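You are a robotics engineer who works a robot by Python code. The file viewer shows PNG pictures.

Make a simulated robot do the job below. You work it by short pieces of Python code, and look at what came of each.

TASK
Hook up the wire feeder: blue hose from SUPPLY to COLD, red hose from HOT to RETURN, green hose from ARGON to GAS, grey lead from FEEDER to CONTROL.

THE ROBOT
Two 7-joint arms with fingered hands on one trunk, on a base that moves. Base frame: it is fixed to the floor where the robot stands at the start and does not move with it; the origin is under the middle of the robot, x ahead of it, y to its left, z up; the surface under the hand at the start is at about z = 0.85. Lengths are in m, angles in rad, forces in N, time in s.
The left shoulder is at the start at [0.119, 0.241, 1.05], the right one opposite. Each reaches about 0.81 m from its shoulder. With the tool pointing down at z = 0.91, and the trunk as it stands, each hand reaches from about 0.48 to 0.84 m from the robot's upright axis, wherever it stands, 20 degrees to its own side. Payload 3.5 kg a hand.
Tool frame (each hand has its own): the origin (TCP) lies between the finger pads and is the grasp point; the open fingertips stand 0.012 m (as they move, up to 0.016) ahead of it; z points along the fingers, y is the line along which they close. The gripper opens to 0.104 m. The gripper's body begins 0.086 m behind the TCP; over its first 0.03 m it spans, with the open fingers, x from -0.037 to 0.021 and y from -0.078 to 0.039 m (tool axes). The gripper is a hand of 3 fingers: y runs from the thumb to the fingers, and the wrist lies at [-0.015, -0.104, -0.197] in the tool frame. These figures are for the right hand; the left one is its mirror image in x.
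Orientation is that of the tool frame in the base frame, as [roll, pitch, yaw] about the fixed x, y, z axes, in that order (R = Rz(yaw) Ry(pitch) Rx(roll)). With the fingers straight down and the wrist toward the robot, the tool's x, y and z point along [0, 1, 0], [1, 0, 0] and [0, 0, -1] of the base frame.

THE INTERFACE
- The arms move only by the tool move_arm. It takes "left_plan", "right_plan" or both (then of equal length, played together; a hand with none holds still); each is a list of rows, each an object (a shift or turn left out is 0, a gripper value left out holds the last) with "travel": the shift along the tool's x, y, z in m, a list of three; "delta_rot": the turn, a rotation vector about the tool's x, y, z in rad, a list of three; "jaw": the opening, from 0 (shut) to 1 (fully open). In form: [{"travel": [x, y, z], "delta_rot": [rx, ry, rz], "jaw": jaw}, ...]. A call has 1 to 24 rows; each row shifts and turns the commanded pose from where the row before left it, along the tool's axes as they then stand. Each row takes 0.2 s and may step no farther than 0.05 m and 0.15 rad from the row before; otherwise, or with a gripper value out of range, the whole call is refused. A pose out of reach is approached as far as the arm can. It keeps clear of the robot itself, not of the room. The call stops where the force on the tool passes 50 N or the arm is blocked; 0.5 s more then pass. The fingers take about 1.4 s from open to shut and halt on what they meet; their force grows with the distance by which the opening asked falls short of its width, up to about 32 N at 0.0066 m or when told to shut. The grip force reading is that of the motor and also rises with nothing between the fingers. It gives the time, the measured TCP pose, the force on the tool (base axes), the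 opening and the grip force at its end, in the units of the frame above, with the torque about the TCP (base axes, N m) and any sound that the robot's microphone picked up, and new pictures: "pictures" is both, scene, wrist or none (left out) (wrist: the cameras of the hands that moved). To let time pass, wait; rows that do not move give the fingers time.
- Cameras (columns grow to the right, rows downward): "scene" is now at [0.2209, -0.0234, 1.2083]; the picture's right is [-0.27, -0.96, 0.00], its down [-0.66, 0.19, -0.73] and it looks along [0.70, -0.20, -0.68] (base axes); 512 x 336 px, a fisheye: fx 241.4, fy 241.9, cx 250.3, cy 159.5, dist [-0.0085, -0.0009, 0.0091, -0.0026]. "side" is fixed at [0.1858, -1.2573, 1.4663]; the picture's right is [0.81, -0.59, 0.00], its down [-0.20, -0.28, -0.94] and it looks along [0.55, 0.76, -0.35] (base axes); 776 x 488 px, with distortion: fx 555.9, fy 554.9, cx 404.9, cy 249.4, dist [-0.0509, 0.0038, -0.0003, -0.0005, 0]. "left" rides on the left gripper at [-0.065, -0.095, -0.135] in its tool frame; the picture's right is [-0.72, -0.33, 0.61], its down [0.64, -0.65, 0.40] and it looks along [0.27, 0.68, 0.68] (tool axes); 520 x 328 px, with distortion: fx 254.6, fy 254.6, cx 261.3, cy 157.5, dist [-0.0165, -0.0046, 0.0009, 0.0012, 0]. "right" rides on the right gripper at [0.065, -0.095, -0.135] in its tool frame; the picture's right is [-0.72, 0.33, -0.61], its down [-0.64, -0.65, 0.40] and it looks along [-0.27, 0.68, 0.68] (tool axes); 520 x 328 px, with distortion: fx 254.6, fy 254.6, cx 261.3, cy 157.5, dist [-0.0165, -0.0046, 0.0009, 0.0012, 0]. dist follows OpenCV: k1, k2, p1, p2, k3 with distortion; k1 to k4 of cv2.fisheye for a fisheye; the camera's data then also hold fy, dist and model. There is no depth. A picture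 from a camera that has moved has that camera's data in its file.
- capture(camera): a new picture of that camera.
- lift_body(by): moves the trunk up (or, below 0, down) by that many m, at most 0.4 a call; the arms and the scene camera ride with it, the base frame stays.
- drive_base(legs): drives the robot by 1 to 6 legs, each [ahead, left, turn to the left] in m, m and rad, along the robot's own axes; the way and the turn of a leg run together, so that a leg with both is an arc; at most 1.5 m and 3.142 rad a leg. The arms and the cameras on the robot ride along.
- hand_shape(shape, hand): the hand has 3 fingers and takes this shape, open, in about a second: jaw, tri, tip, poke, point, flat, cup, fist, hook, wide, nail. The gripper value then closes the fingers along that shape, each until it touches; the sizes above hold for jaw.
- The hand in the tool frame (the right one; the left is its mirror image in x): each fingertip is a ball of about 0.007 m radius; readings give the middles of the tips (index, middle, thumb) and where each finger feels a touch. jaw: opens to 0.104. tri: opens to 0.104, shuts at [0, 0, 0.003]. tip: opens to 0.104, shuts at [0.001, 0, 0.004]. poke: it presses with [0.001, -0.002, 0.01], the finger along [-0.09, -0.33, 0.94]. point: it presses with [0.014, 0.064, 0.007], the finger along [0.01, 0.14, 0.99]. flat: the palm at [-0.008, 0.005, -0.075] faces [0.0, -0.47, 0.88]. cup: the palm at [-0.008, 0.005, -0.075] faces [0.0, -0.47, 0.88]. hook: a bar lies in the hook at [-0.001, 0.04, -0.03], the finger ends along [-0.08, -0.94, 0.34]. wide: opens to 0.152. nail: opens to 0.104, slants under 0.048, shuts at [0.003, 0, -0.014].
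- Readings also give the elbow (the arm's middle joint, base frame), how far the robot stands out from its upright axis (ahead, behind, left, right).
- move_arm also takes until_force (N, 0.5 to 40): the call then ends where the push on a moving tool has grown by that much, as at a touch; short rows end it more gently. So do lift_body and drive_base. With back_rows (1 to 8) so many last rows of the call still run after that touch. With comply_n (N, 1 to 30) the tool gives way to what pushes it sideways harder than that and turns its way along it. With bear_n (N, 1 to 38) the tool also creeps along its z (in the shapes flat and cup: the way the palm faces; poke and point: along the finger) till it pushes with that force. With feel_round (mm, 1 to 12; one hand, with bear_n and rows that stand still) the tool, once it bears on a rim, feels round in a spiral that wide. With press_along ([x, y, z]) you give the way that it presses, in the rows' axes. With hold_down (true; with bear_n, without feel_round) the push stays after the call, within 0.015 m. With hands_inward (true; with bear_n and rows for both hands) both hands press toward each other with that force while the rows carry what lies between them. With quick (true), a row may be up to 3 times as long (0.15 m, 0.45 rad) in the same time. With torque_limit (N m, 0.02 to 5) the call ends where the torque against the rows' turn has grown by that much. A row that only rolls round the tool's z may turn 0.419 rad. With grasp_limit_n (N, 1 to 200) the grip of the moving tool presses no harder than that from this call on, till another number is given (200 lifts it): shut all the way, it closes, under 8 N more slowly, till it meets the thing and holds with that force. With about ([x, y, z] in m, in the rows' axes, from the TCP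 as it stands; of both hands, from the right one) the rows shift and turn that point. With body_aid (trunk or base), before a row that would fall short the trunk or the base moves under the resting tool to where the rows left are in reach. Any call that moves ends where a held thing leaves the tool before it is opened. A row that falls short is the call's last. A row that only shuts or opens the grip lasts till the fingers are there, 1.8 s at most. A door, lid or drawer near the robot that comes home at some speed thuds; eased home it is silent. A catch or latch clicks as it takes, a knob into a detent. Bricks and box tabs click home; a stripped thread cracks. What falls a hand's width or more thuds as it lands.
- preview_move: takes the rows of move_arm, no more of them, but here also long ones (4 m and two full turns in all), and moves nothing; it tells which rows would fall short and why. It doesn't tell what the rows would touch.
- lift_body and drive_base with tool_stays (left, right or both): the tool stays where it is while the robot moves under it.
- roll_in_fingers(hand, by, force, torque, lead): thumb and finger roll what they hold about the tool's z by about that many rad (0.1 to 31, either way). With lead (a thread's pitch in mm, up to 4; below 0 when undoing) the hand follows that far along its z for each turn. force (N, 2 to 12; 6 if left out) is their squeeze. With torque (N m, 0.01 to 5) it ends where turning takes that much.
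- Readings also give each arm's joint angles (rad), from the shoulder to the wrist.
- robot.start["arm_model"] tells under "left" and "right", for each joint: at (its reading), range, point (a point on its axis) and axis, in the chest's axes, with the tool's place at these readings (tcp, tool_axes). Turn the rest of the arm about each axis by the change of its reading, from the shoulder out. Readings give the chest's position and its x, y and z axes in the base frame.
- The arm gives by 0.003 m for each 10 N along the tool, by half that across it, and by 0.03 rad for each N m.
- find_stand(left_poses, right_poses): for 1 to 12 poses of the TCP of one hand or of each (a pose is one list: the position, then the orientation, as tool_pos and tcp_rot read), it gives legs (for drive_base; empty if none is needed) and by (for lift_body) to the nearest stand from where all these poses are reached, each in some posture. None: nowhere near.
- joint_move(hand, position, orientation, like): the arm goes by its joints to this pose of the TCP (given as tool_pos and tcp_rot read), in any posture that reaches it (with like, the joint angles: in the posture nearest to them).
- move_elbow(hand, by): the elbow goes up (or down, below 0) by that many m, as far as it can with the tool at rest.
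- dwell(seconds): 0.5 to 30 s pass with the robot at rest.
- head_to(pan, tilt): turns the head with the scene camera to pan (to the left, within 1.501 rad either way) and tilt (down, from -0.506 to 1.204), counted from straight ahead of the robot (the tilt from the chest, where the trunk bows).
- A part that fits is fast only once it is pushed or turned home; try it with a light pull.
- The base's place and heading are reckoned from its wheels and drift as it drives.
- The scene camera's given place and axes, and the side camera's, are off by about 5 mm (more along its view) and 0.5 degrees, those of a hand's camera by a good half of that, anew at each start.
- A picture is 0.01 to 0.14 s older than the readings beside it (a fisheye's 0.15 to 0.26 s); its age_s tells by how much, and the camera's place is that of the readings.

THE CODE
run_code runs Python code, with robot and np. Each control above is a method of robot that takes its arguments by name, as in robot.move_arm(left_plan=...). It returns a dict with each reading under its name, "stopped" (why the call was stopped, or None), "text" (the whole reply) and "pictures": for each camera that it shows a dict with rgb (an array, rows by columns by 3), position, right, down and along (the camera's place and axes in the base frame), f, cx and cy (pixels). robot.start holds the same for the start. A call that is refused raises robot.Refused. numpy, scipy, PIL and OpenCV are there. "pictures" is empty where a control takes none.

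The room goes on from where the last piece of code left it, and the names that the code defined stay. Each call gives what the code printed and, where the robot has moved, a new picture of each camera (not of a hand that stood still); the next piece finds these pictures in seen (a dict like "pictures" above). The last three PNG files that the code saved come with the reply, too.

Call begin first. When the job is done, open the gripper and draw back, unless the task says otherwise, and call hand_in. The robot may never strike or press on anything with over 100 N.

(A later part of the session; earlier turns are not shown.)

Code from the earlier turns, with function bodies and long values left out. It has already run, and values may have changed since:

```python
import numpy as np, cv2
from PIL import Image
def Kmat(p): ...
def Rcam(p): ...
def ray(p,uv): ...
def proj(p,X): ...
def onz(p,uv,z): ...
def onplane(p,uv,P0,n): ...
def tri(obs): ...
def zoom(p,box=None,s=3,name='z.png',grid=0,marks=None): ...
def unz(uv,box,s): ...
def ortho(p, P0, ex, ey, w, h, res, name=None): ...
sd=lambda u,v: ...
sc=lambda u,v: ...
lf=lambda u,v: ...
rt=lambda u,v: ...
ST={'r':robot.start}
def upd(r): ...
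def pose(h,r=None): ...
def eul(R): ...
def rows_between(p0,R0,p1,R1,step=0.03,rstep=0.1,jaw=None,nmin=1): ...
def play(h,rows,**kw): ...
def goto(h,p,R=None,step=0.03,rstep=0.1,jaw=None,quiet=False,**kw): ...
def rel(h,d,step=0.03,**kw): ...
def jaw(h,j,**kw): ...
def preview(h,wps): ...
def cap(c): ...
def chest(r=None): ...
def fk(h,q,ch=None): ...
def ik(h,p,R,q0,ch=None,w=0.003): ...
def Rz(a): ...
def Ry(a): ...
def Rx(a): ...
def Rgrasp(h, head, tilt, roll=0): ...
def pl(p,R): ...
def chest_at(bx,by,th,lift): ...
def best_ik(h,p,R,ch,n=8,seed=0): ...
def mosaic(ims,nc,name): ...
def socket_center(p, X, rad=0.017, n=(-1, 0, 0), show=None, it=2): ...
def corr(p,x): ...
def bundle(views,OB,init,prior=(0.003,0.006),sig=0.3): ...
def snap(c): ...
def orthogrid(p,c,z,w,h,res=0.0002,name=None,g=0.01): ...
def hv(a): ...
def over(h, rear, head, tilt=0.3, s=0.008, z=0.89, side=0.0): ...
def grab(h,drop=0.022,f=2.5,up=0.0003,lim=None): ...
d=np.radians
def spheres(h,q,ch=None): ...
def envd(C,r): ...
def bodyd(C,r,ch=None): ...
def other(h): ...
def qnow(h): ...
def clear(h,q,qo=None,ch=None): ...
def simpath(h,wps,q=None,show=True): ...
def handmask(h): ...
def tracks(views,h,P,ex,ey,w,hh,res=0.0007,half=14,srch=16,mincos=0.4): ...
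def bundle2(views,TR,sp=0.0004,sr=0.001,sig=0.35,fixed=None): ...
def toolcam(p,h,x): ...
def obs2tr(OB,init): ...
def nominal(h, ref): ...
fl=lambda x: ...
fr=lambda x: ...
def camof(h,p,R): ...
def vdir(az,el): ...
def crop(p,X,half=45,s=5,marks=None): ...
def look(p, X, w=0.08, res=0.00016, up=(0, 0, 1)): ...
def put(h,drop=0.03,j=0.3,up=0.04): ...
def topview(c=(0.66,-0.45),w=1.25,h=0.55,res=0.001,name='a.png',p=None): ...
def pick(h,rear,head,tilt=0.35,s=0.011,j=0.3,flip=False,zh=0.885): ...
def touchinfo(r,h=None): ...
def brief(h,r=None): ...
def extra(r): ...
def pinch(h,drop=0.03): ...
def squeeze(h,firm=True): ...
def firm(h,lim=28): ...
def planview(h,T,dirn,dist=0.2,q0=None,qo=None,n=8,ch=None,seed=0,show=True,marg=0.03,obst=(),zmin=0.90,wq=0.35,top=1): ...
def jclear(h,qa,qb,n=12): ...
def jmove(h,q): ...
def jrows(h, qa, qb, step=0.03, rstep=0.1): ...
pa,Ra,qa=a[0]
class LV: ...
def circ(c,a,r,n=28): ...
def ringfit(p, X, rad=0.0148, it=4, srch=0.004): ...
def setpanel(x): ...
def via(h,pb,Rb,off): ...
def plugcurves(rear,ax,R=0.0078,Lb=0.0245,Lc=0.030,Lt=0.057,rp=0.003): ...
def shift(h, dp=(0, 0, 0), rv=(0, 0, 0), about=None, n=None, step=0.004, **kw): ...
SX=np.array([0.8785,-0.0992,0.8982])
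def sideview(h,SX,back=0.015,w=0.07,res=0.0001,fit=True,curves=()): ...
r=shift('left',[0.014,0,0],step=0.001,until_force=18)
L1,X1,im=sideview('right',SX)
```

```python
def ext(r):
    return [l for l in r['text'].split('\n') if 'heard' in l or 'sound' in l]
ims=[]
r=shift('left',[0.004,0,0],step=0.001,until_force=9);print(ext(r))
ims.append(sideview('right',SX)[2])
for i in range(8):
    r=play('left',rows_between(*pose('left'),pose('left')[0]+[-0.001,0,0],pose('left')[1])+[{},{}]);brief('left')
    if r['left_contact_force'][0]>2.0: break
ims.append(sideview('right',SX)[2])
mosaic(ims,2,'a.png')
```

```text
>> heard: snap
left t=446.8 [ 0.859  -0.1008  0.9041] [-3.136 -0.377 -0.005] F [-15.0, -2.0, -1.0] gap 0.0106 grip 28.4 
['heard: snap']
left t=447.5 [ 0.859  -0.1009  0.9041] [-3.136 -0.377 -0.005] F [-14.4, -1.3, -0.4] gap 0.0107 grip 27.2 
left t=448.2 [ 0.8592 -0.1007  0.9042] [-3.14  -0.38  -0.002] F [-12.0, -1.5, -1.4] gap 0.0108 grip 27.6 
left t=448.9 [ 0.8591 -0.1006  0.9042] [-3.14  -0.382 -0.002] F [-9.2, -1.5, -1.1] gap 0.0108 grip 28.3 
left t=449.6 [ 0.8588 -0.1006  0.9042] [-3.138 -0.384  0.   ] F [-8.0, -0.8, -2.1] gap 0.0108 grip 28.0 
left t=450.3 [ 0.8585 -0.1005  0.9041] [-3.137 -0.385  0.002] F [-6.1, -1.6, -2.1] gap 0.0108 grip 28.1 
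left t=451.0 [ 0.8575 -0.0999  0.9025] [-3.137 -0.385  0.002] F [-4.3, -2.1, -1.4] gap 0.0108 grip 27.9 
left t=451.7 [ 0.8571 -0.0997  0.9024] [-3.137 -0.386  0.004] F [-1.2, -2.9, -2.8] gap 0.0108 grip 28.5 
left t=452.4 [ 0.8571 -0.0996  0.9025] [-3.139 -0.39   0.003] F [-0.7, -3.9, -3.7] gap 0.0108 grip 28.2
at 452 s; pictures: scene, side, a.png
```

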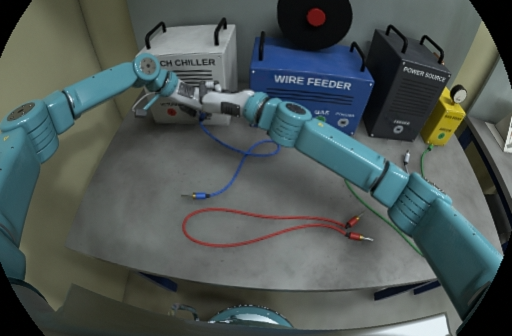

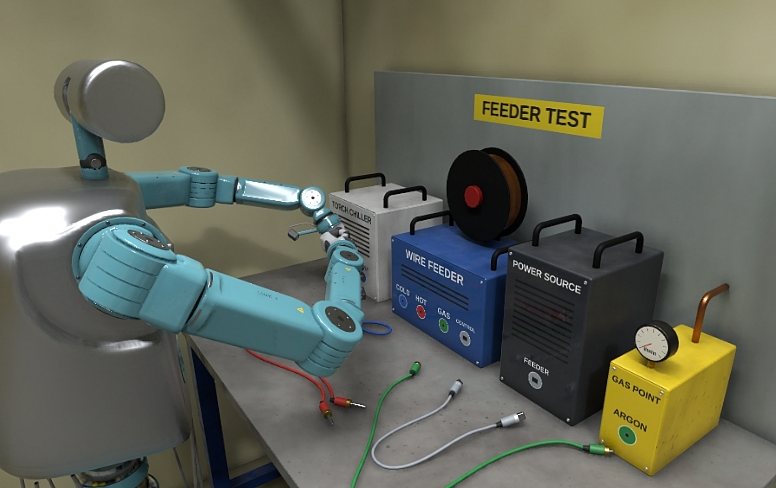

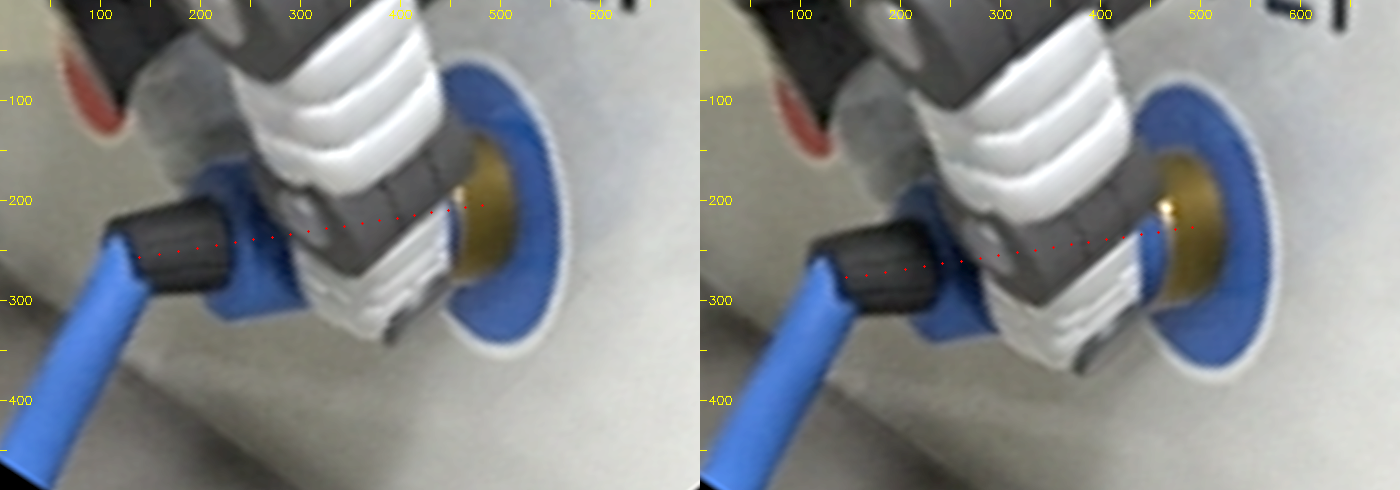

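```python
r=play('left',rows_between(*pose('left'),pose('left')[0]+[-0.002,-0.001,-0.001],pose('left')[1],nmin=2)+[{},{}]);brief('left')
ims=[sideview('right',SX)[2]]
shift('left',[0.001,0,0])
jaw('left',0.3)
shift('left',[-0.015,0,0.03],step=0.01)
ims.append(sideview('right',SX)[2])
goto('right',pa+[-0.10,-0.2,0.03],Ra,quiet=True)
goto('left',[0.76,-0.02,1.0],Rgrasp('left',d(35),0.35),quiet=True)
mosaic(ims,2,'a.png');topview(c=(0.66,-0.25),w=0.65,res=0.001,name='b.png');
```

```text
left t=453.3 [ 0.8562 -0.1002  0.9034] [-3.137 -0.393  0.007] F [3.1, -1.0, -1.3] gap 0.0107 grip 27.9 
left t=453.8 [ 0.8563 -0.1002  0.9033] [-3.139 -0.394  0.007] F [1.9, 0.0, -1.2] gap 0.0107 grip 28.2 
left t=455.3 [ 0.854  -0.0998  0.9031] [-3.134 -0.392  0.001] F [0.3, -0.2, 0.2] gap 0.0319 grip 0.0 
left t=456.6 [ 0.8412 -0.0987  0.9315] [-3.136 -0.389  0.004] F [3.3, 2.3, -3.8] gap 0.0319 grip 0.1
at 461 s; pictures: scene, right, left, side, a.png, b.png
```

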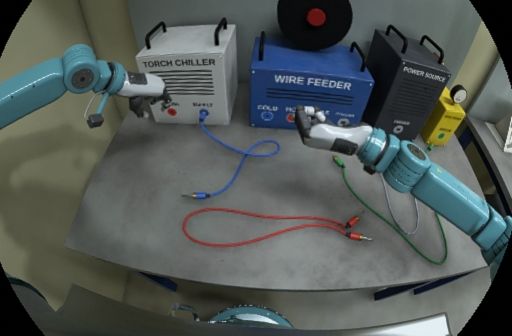

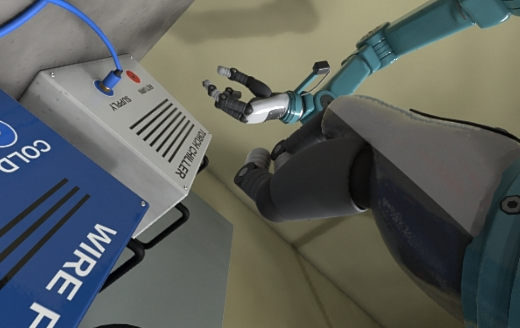

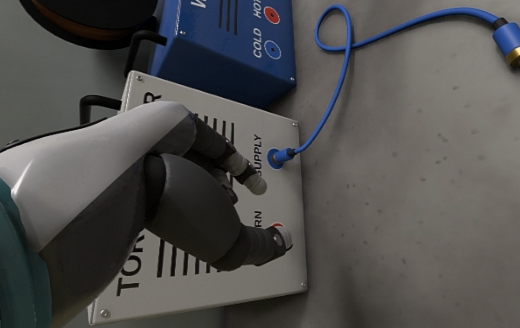

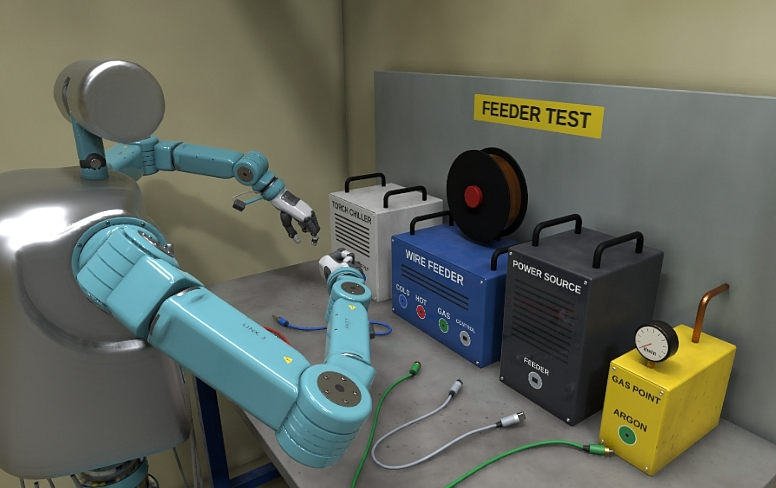

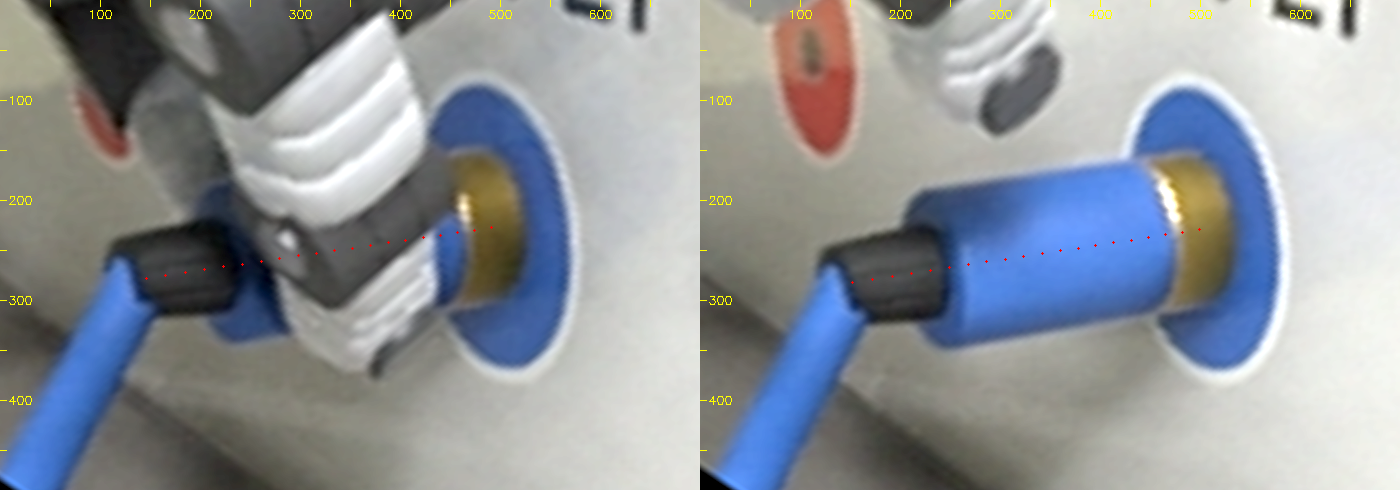

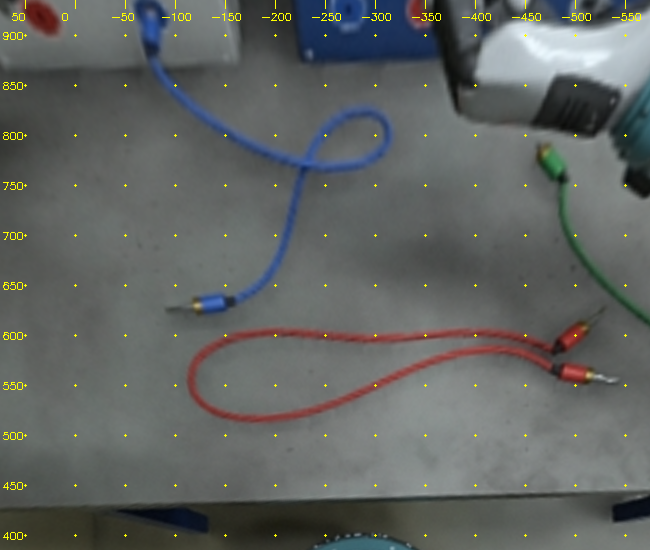

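```python
goto('right',pa+[-0.14,-0.42,0.03],Ra,quiet=True)
r=upd(robot.drive_base(legs=[[0.0,-0.09,0.0]])); extra(r); print(r['robot x, y, heading'])
wl=[([0.63,-0.11,0.93],Rgrasp('left',d(95),0.35))]
simpath('left',wl);goto('left',*wl[0],jaw=0.26)
G=snap('left')
orthogrid(G,[0.625,-0.135],0.8578,0.12,0.12,name='a.png');
```

```text
[0.2203, -0.3833, 0.017]
  q [ 1.67  0.99 -1.87  2.42  0.65 -1.67  1.46] err 0.0001 clear env/arm/body [0.069 0.407 0.109]
left t=466.7 [ 0.6313 -0.1101  0.9296] [ 3.139 -0.345  1.661] F [-0.1, -0.4, 0.4] gap 0.0249 grip 0.0
at 467 s; pictures: scene, right, left, side, a.png
```

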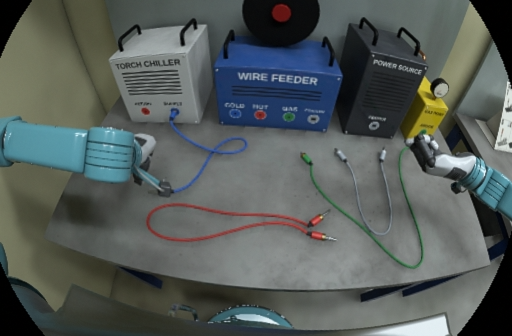

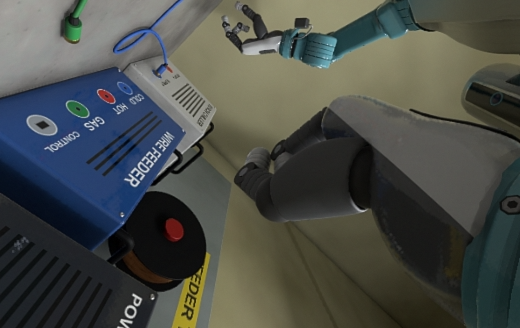

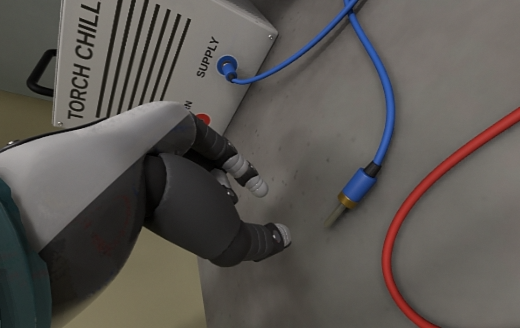

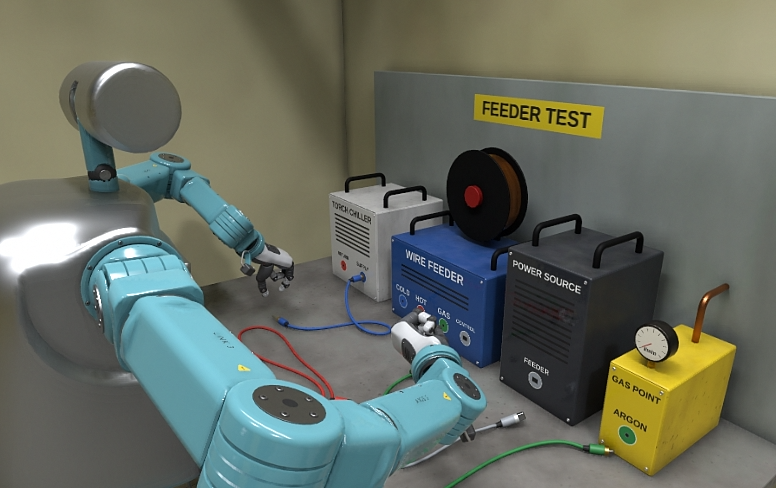

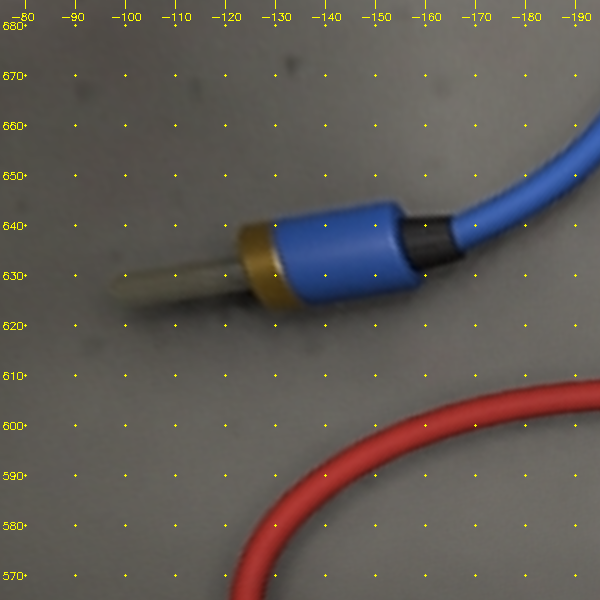

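```python
if pick('left',[0.6363,-0.1565],d(98.9),s=0.012,j=0.26):
    rel('left',[0,0,0.02],step=0.01);firm('left',24)
    wl=[([0.66,-0.22,0.98],Rgrasp('left',d(70),0.38)),([0.68,-0.40,0.97],Rgrasp('left',d(25),0.38)),([0.78,-0.30,0.93],Rgrasp('left',d(3),0.38))]
    simpath('left',wl);ims=[]
    for w in wl:
        r=goto('left',*w,step=0.015);ims.append(topview(c=(0.70,-0.25),w=0.55,h=0.45,res=0.001,name=None))
        if r['stopped']: break
    mosaic(ims,3,'a.png')
```

```text
>> stopped in row 9 (left hand): force
left t=470.7 [ 0.6337 -0.1459  0.863 ] [ 3.141 -0.355  1.721] F [-0.9, 0.1, 0.4] gap 0.0257 grip 0.0 STOP
    ['left_touch: [[-0.002, 0.0222, 0.0129], -, -]']
   grip [6.4, 6.6] gap 0.0083 tips [-0.0011, 0.0121, 0.0042] [-0.0004, -0.0149, 0.003]
left t=472.8 [ 0.6338 -0.146   0.8633] [ 3.141 -0.355  1.721] F [0.7, -0.1, 1.2] gap 0.0083 grip 6.6 
    ['left_touch: [[-0.0005, 0.0069, 0.005], -, [-0.0002, -0.0093, 0.0044]]']
left t=473.5 [ 0.6349 -0.1452  0.884 ] [ 3.141 -0.355  1.721] F [-1.0, 0.1, 0.4] gap 0.0083 grip 5.9 
   firm 10.6 gap 0.0081 tips [0.0002, 0.0119, 0.0047] [0.0001, -0.013, 0.0032]
    ['left_touch: [[-0.0019, 0.0065, 0.0054], -, [0.0003, -0.0078, 0.0039]]']
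  q [ 1.81  0.72 -1.78  2.36  0.8  -1.57  1.21] err 0.0000 clear env/arm/body [0.054 0.346 0.1  ]
  q [ 1.78  0.38 -1.77  2.05  0.86 -1.04  0.65] err 0.0000 clear env/arm/body [0.109 0.2   0.104]
  q [ 1.66  0.63 -1.75  1.63  1.59 -0.63 -0.69] err 0.0001 clear env/arm/body [0.069 0.237 0.165]
left t=476.5 [ 0.6596 -0.2182  0.9789] [-3.139 -0.375  1.224] F [1.3, 0.6, -1.2] gap 0.008 grip 10.7 
left t=479.7 [ 0.6794 -0.4018  0.9677] [-3.14  -0.377  0.435] F [0.4, 0.0, 0.2] gap 0.0077 grip 10.7 
left t=482.1 [ 0.7812 -0.2989  0.9327] [ 3.141 -0.383  0.056] F [0.0, 0.0, 0.0] gap 0.0092 grip 10.6
at 482 s; pictures: scene, left, side, a.png
```

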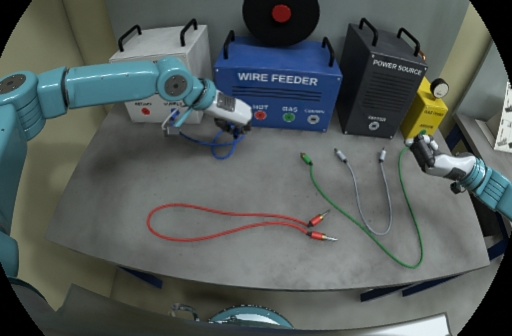

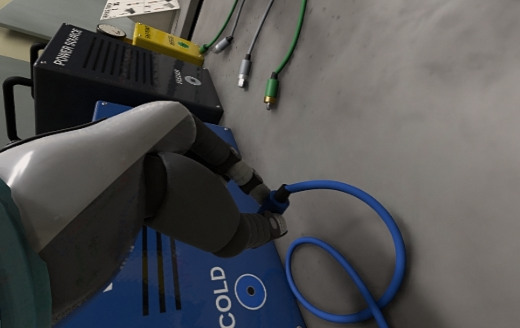

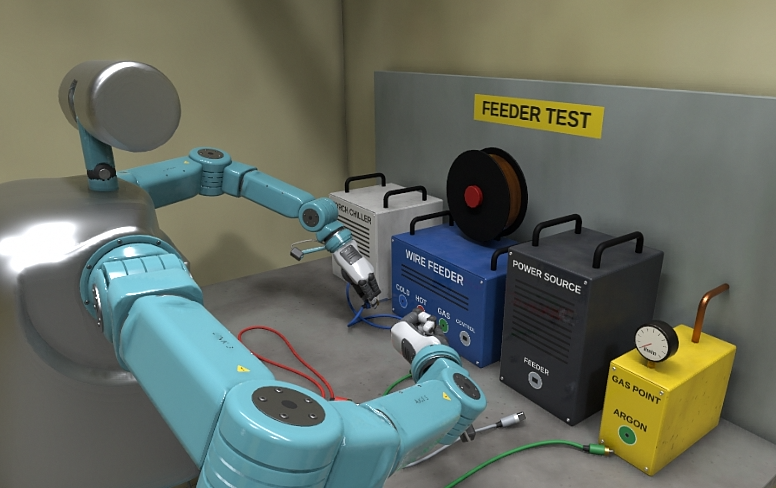

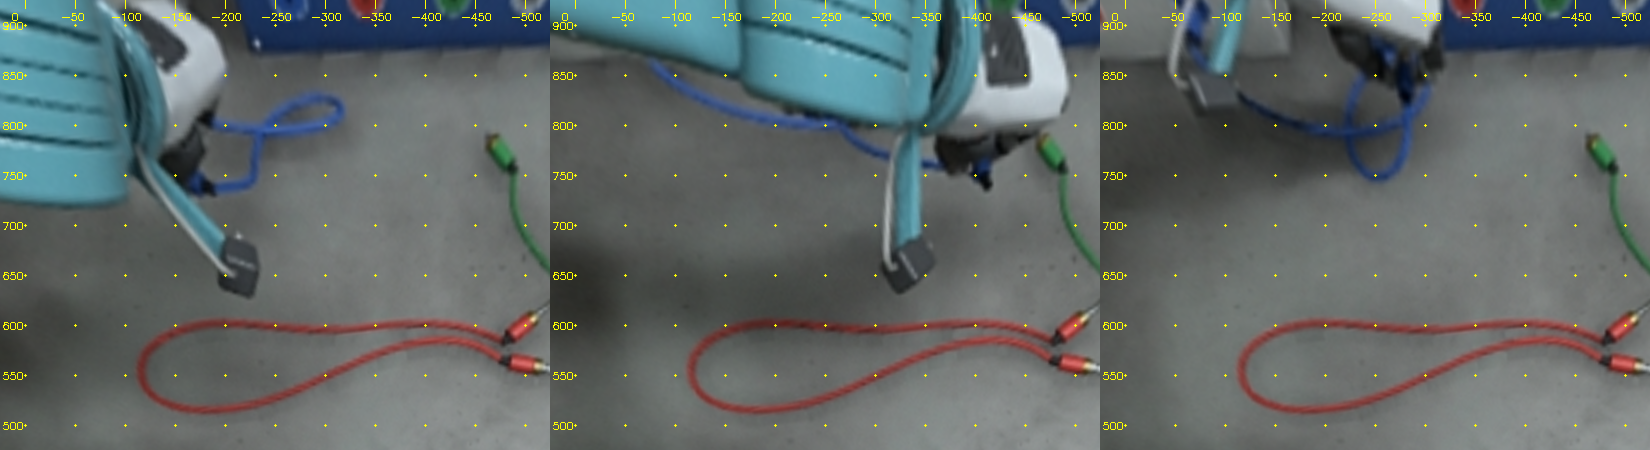

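```python
def setup_view(hi,SX,az=64,el=15,dist=0.21,Tback=0.03,qseed=None,marg=0.035,n=1):
    ho=other(hi);sg=-1 if ho=='right' else 1
    pi_,Ri_=pose(hi)
    qfin,_=ik(hi,pi_+[0.035,0,0],Ri_,qnow(hi))
    qs=np.array([1.1,0.3,-1.2,1.5,-0.3,0.05,-0.35]) if qseed is None else qseed
    p,R,q=planview(ho,np.array(SX)-[Tback,0,0],vdir(sg*az,el),dist,q0=qs,qo=qfin,n=n,marg=marg,wq=0.3)
    p0=p+[-0.06,sg*0.12,0.02];q0,e=ik(ho,p0,R,q)
    print('  entry',jclear(ho,qnow(ho),q0),jclear(ho,q0,q))
    return (p,R,q),(p0,R,q0)
G1=snap('left');u1=ringfit(G1,onplane(G1,(250,291),[0.8785,0,0],[1,0,0]),rad=0.0155);print(u1)
goto('left',[0.808,u1[1][1]-0.012,0.906],Rgrasp('left',d(0.5),0.38),step=0.01)
G2=snap('left');u2=ringfit(G2,u1[1],rad=0.0155);print(u2)
SX=u2[1]
vw,vw0=setup_view('left',SX)
simpath('right',[vw0[:2],vw[:2]]);preview('right',[vw0[:2],vw[:2]]);
```

```text
(array([250.2987, 290.4707]), array([ 0.8785, -0.28  ,  0.9005]), 0.015033870802118448, 90)
left t=483.4 [ 0.8073 -0.2939  0.9052] [-3.14  -0.381  0.005] F [-0.6, -0.6, 0.8] gap 0.0092 grip 11.2 
(array([235.7702, 278.0319]), array([ 0.8785, -0.2786,  0.9019]), 0.014916304480450322, 90)
view 0.4 q [ 1.    0.46 -1.11  1.59 -0.2   0.14 -0.38] tcp [ 0.826 -0.338  1.048] dist 0.227 az -63 el 14 pix [82. 57.] clear [0.04  0.035 0.184]
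  entry [0.083 0.143 0.206] [0.04  0.037 0.184]
  q [ 0.82  0.88 -0.96  1.96 -0.15  0.2  -0.32] err 0.0001 clear env/arm/body [0.1   0.143 0.206]
  q [ 0.99  0.46 -1.1   1.59 -0.22  0.14 -0.36] err 0.0000 clear env/arm/body [0.04  0.037 0.184]
every row is in reach
right fingertips at the last pose, as now bent (base frame): [[0.777, -0.366, 1.035], [0.778, -0.37, 1.051], [0.802, -0.327, 1.029]]
at 483 s; pictures: scene, left, side
```

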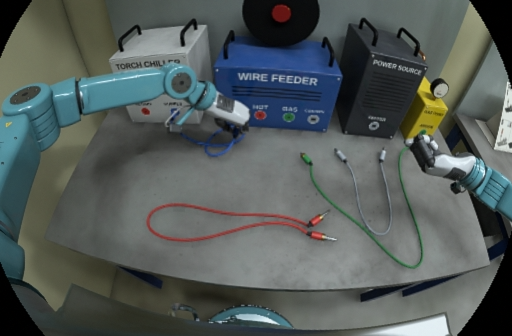

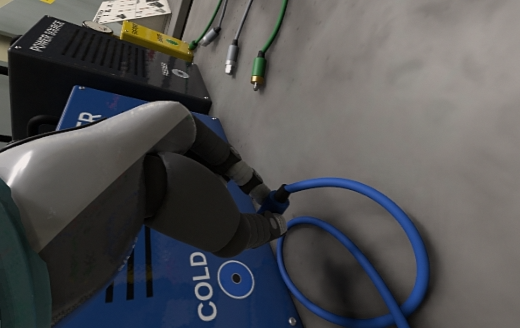

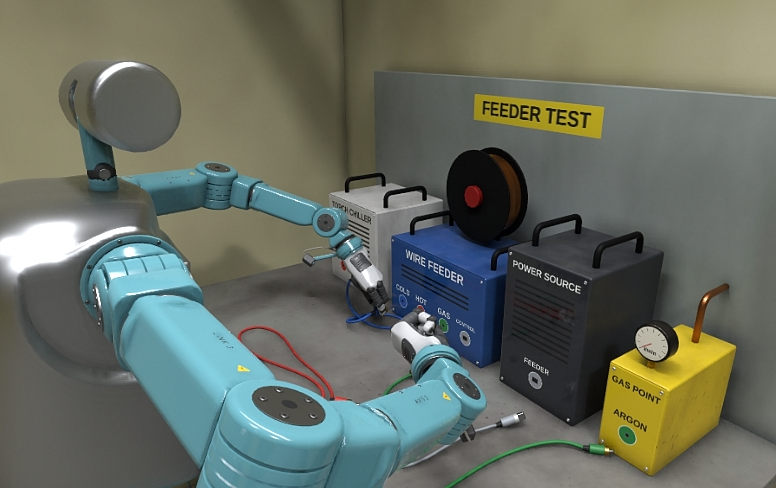

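```python
def pinchc(h):
    p,R=pose(h);ft=np.array(ST['r'][h+'_fingertips']);return p+R@((ft[0]+ft[2])/2)
def twoview(hi,SX,back=0.035):
    Vo=snap(other(hi));Vi=snap(hi)
    uo=ringfit(Vo,SX,rad=0.0155,srch=0.005);uo=ringfit(Vo,uo[1],rad=0.0155);ui=ringfit(Vi,SX,rad=0.0155)
    X,res=tri([(Vo,uo[0]),(Vi,ui[0])]);print('ring',uo[1:],ui[1:],'\nsocket',X,res,'pinch',pinchc(hi))
    Lo=LV(Vo,X-[back,0,0],w=0.10,res=0.00014,hh=0.07);Li=LV(Vi,pinchc(hi)+[0.02,0,0],w=0.10,res=0.00014,hh=0.07)
    return Lo,Li,X
goto('right',*vw0[:2],quiet=True);goto('right',*vw[:2],step=0.02);brief('left')
Lo,Li,SX=twoview('left',SX)
pc=pinchc('left');cv_=plugcurves(pc+[-0.010,0,-0.001],[1,0,0],Lt=0.059)
mosaic([Lo.img(cv_),Li.img(cv_)],2,'a.png')
```

```text
right t=487.5 [ 0.8276 -0.3387  1.0497] [0.803 1.418 1.255] F [-0.2, -0.4, -0.4] gap 0.0001 grip 0.1 
left t=487.5 [ 0.8073 -0.2939  0.9055] [-3.14  -0.381  0.005] F [-0.6, 0.2, -0.8] gap 0.0092 grip 11.2 
ring (array([ 0.8785, -0.2852,  0.9003]), 0.015143958404818863, 90) (array([ 0.8785, -0.2791,  0.9018]), 0.014938426104633456, 90) 
socket [ 0.8818 -0.2807  0.8992] [ 0.2  0.6  0.7 -0.1] pinch [ 0.8069 -0.2934  0.9015]
at 487 s; pictures: scene, right, side, a.png
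```

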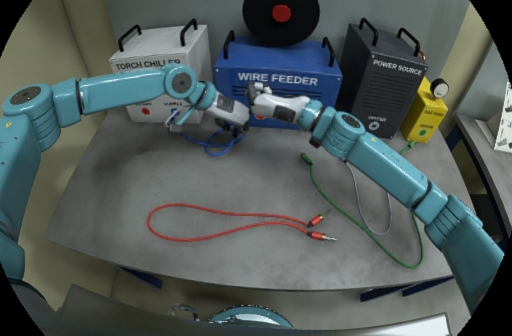

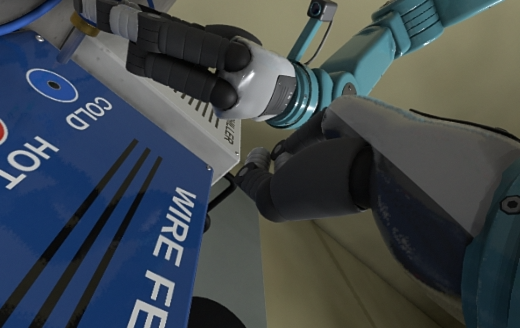

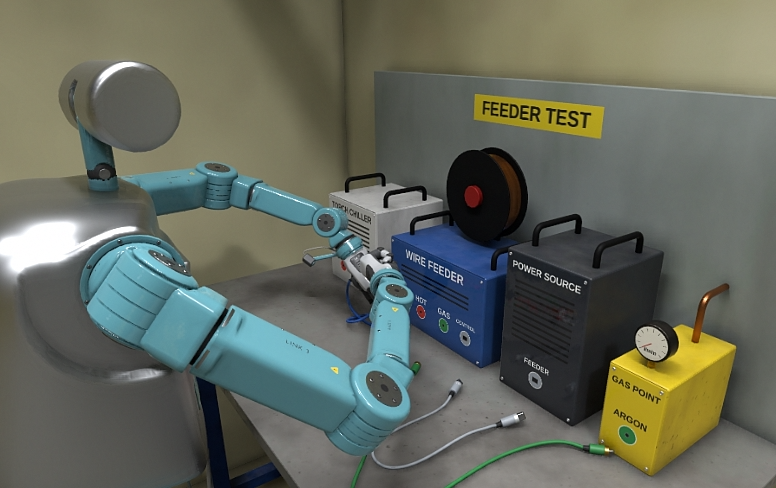

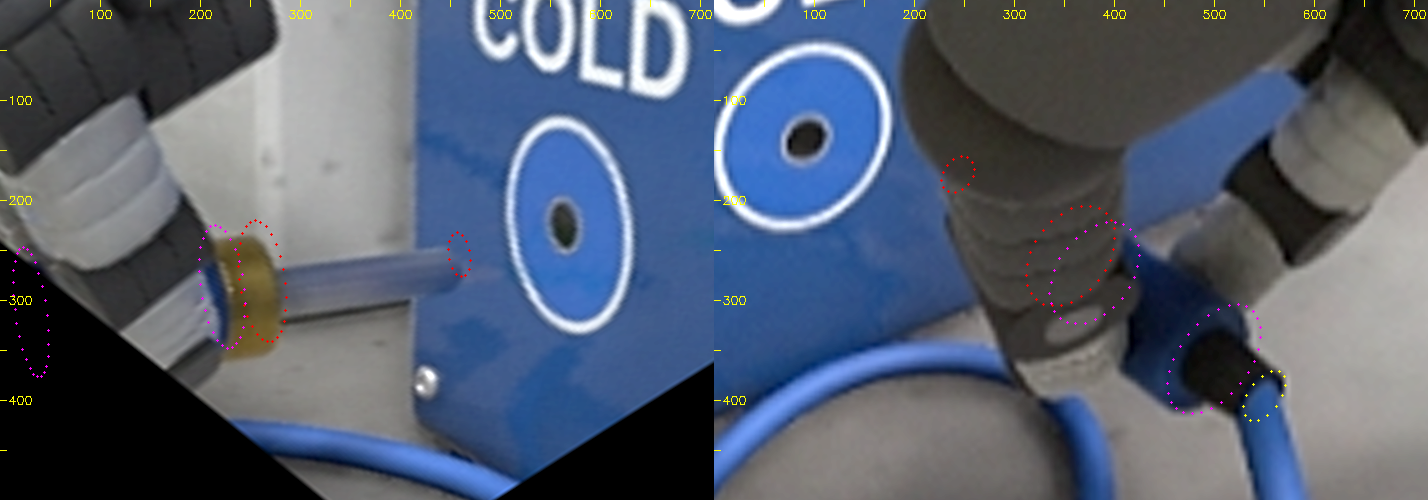

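```python
def estimate(hi,Lo,tip,col,y=None):
    pc=pinchc(hi);P=pc if y is None else [0,y,0];n=pose(hi)[1][:,1] if y is None else [0,1,0]
    t=onplane(*Lo.pix(*tip),P,n);c=onplane(*Lo.pix(*col),P,n);ax=t-c
    pit=np.arctan2(ax[2],ax[0]);print('tip',t,'len %.4f pitch %.1f'%(np.linalg.norm(ax),np.degrees(pit)));return t,pit
t,pit=estimate('left',Lo,(463,270),(258,296))
print('rear',onplane(*Li.pix(489,356),[pc[0]-0.0095,0,0],[1,0,0]))
dp=SX-t-[0.004,0,0];print(dp)
shift('left',[0.3*dp[0],dp[1],dp[2]],[0,pit,0],about=t)
shift('left',[0.7*dp[0],0,0],step=0.002,until_force=2)
L1,X1,im=sideview('right',SX);Image.fromarray(im).save('a.png')
```

```text
tip [ 0.8568 -0.2931  0.8982] len 0.0303 pitch -0.7
rear [ 0.7974 -0.2918  0.9015]
[0.021  0.0124 0.001 ]
left t=488.5 [ 0.8154 -0.2815  0.9072] [ 3.141 -0.39   0.006] F [-0.3, 0.2, -0.3] gap 0.0092 grip 10.5 
left t=490.5 [ 0.8289 -0.2799  0.9066] [-3.14  -0.398  0.006] F [0.1, -0.3, 0.7] gap 0.0092 grip 11.0
at 491 s; pictures: scene, left, side, a.png
```

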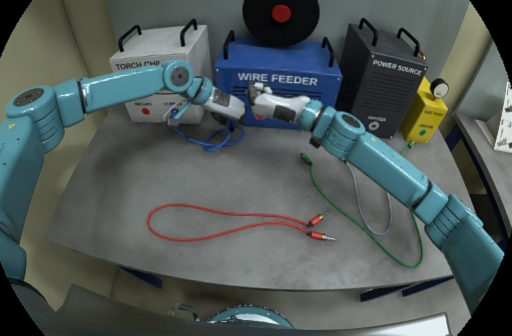

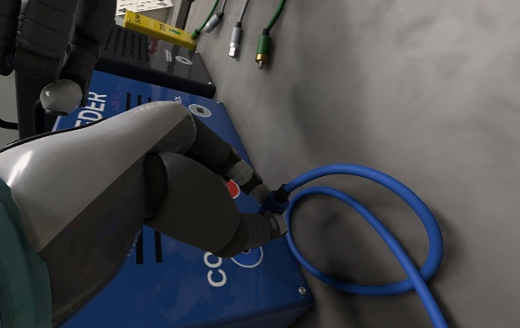

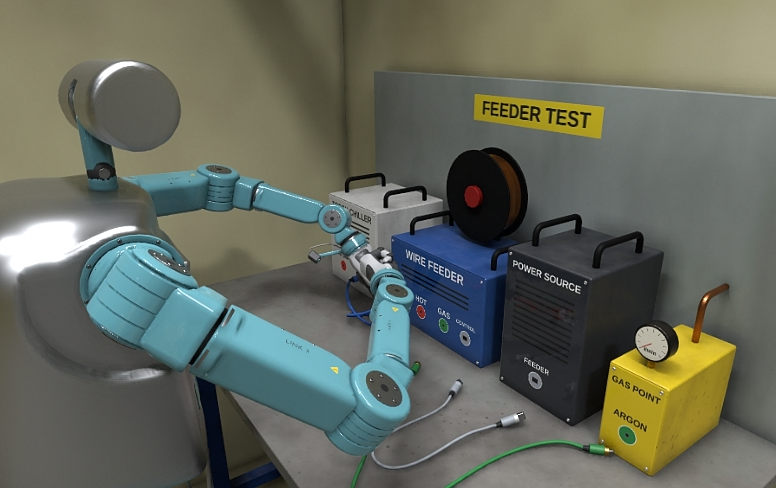

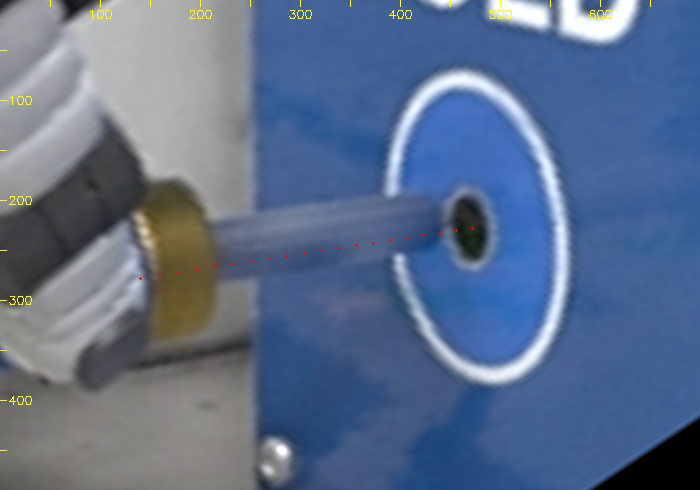

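```python
shift('left',[0,0,-0.0013])
r=shift('left',[0.012,0,0],step=0.001,until_force=2.5)
L1,X1,im=sideview('right',SX);Image.fromarray(im).save('a.png')
```

```text
left t=491.0 [ 0.8279 -0.2805  0.906 ] [-3.14  -0.398  0.007] F [-0.4, 0.1, 0.2] gap 0.0092 grip 10.7 
left t=493.7 [ 0.8417 -0.2804  0.906 ] [-3.14  -0.398  0.004] F [-0.6, -0.6, 1.0] gap 0.0092 grip 11.3
at 494 s; pictures: scene, left, side, a.png
```

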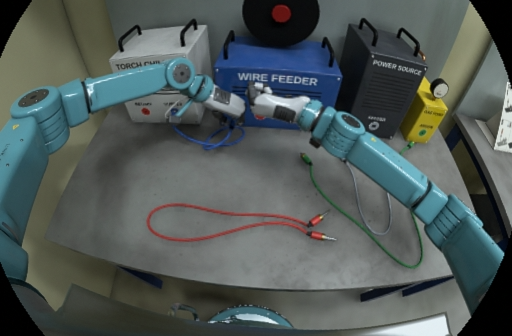

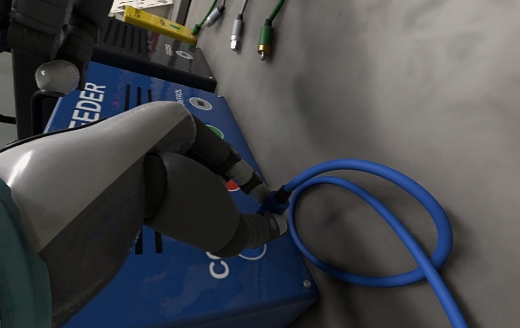

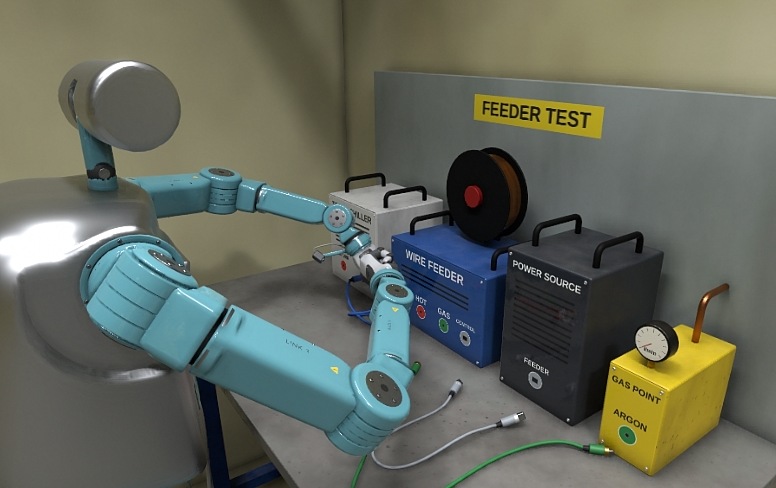

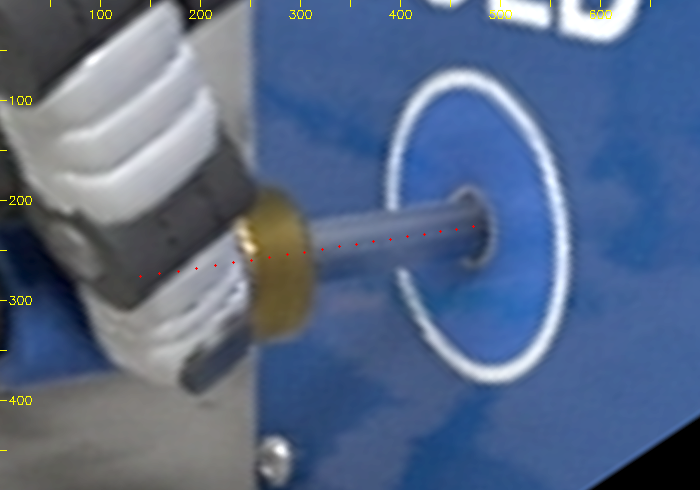

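```python
def push(h,dx,n=1,still=0,dy=0,dz=0,**kw):
    p,R=pose(h);return play(h,rows_between(p,R,p+[dx,dy,dz],R,1,1,nmin=n)+[{}]*still,**kw)
def seat(h,first,fmax=26,nmax=10,step=0.002):
    r=push(h,first,n=max(1,int(first/0.0015)),until_force=20);brief(h);snapd=bool(ext(r))
    for i in range(nmax):
        if snapd or r[h+'_contact_force'][0]<-fmax: break
        r=push(h,step,n=2);brief(h);snapd=bool(ext(r))
    return snapd
def pulltest(h,f=3.0):
    for i in range(14):
        F=np.array(ST['r'][h+'_contact_force'])
        if F[0]>f-0.5: break
        dx=-0.003 if F[0]<-6 else -0.0012
        r=push(h,dx,still=2,dy=float(np.clip(F[1]*0.0002,-.0006,.0006)),dz=float(np.clip(F[2]*0.0002,-.0006,.0006)))
    brief(h);return ST['r'][h+'_contact_force'][0]>f-0.5
ok=seat('left',0.02);print('snap',ok)
ims=[sideview('right',SX)[2]]
if ok:
    print('holds',pulltest('left'));ims.append(sideview('right',SX)[2])
mosaic(ims,2,'a.png')
```

```text
left t=496.5 [ 0.8535 -0.2829  0.9044] [-3.139 -0.388  0.002] F [-13.3, 0.3, 3.2] gap 0.0077 grip 24.3 
left t=497.2 [ 0.856  -0.2831  0.9059] [-3.139 -0.386 -0.002] F [-16.7, 0.1, 2.6] gap 0.0072 grip 23.9 
left t=498.1 [ 0.859  -0.2827  0.9052] [-3.14  -0.391 -0.001] F [-10.9, -0.6, 2.7] gap 0.0072 grip 23.7 
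left t=498.8 [ 0.8605 -0.2818  0.9045] [-3.14  -0.391  0.001] F [-11.9, 0.6, 3.5] gap 0.0071 grip 24.3 
   >> heard: snap
left t=499.6 [ 0.8644 -0.281   0.9058] [-3.14  -0.391  0.001] F [-10.7, 1.5, 2.9] gap 0.0071 grip 23.5 
snap True
left t=505.2 [ 0.8608 -0.28    0.9059] [-3.139 -0.397  0.004] F [3.0, -1.3, -0.2] gap 0.0071 grip 24.0 
holds True
at 505 s; pictures: scene, left, side, a.png
```

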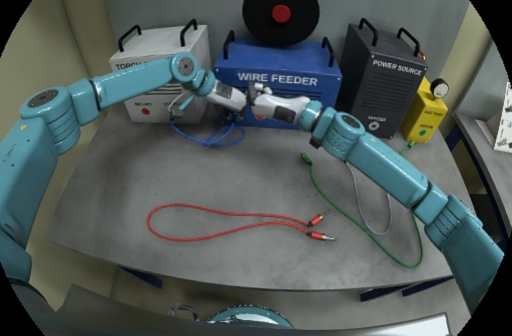

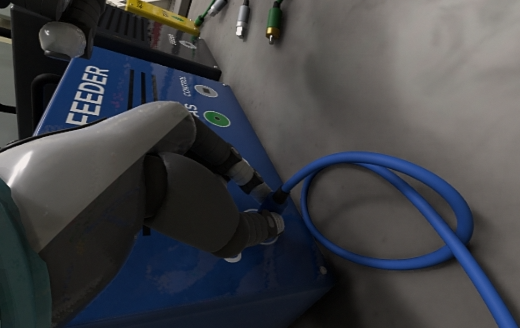

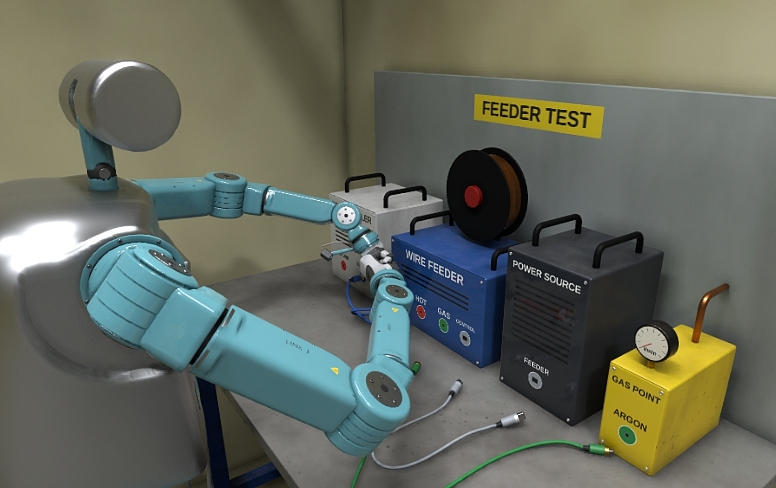

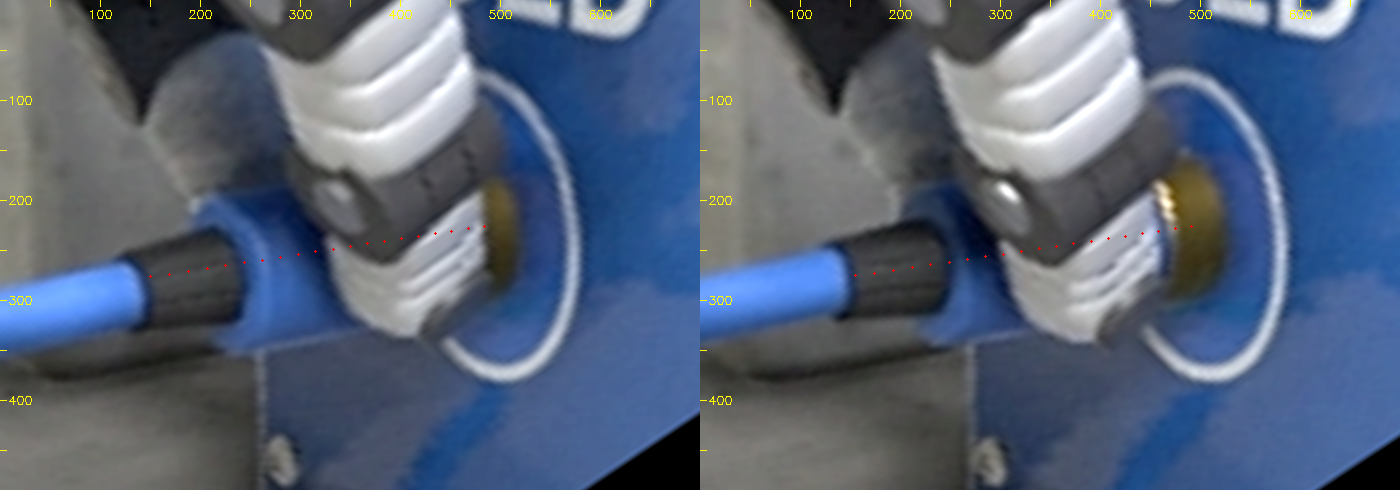

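```python
def release(hi,vw0):
    push(hi,0.001);jaw(hi,0.3)
    goto(other(hi),*vw0[:2],step=0.025,quiet=True)
    r=shift(hi,[-0.02,0,0.05],step=0.012);return r
release('left',vw0)
goto('right',[0.66,-0.68,1.10],vw0[1],quiet=True)
goto('left',[0.74,-0.30,1.0],Rgrasp('left',d(0),0.35),quiet=True)
topview(c=(0.68,-0.3),w=0.7,h=0.5,res=0.001,name='b.png')
wl=[([0.64,-0.48,0.96],Rgrasp('left',d(-35),0.35)),([0.615,-0.51,0.93],Rgrasp('left',d(-48),0.35))]
simpath('left',wl);preview('left',wl);
```

```text
left t=507.2 [ 0.8601 -0.2804  0.9058] [-3.14  -0.398  0.005] F [0.2, -0.5, 1.1] gap 0.0317 grip 0.0 
left t=510.3 [ 0.8397 -0.2814  0.9552] [-3.139 -0.399  0.006] F [0.9, 0.5, -0.2] gap 0.0317 grip 0.1 
  q [ 1.71  0.24 -1.72  1.67  1.88 -0.75 -1.04] err 0.0000 clear env/arm/body [0.099 0.174 0.172]
  q [ 1.6   0.12 -1.69  1.54  1.95 -0.86 -1.32] err 0.0000 clear env/arm/body [0.069 0.163 0.165]
every row is in reach
left fingertips at the last pose, as now bent (base frame): [[0.599, -0.528, 0.926], [0.613, -0.503, 0.977], [0.634, -0.496, 0.927]]
at 514 s; pictures: scene, right, left, side, b.png
```

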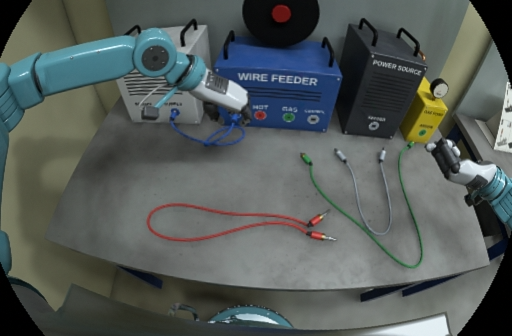

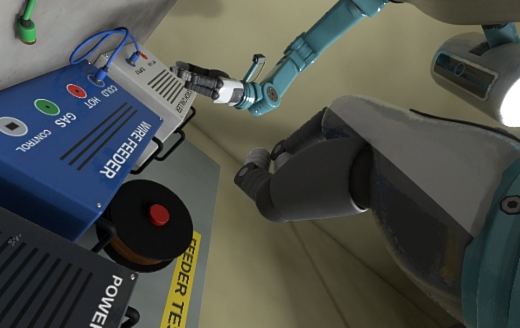

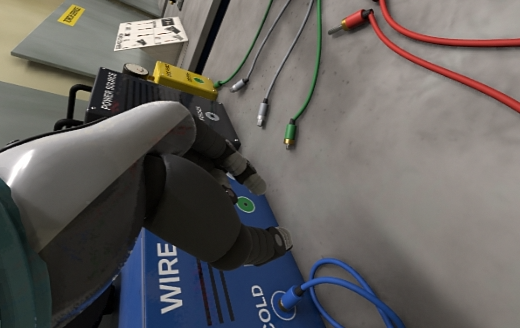

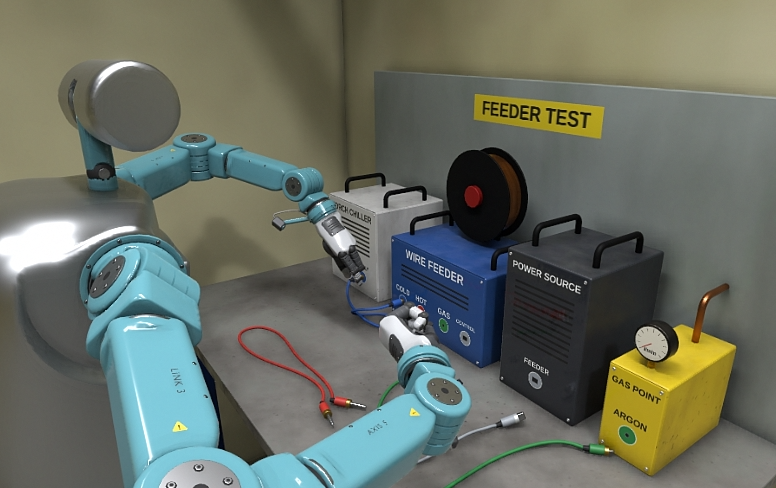

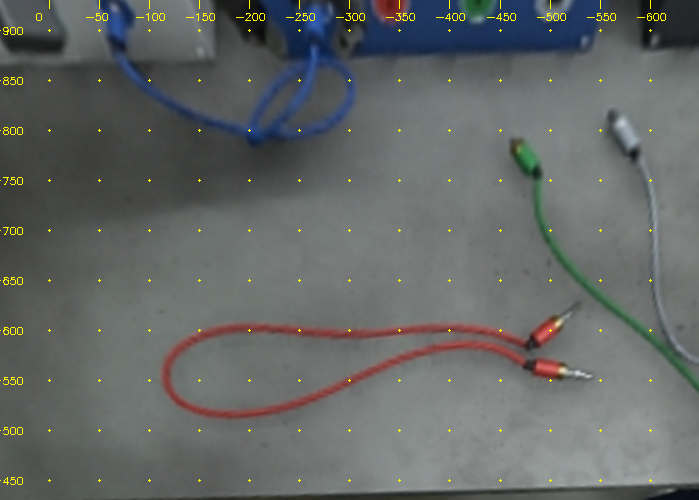

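```python
for w in wl: goto('left',*w,jaw=0.24,quiet=True)
brief('left');G=snap('left')
orthogrid(G,[0.59,-0.50],0.8578,0.12,0.12,name='a.png');
```

```text
left t=517.2 [ 0.6151 -0.5101  0.9293] [ 3.14  -0.346 -0.837] F [0.2, -0.4, 0.9] gap 0.0213 grip 0.1
at 517 s; pictures: scene, left, side, a.png
```

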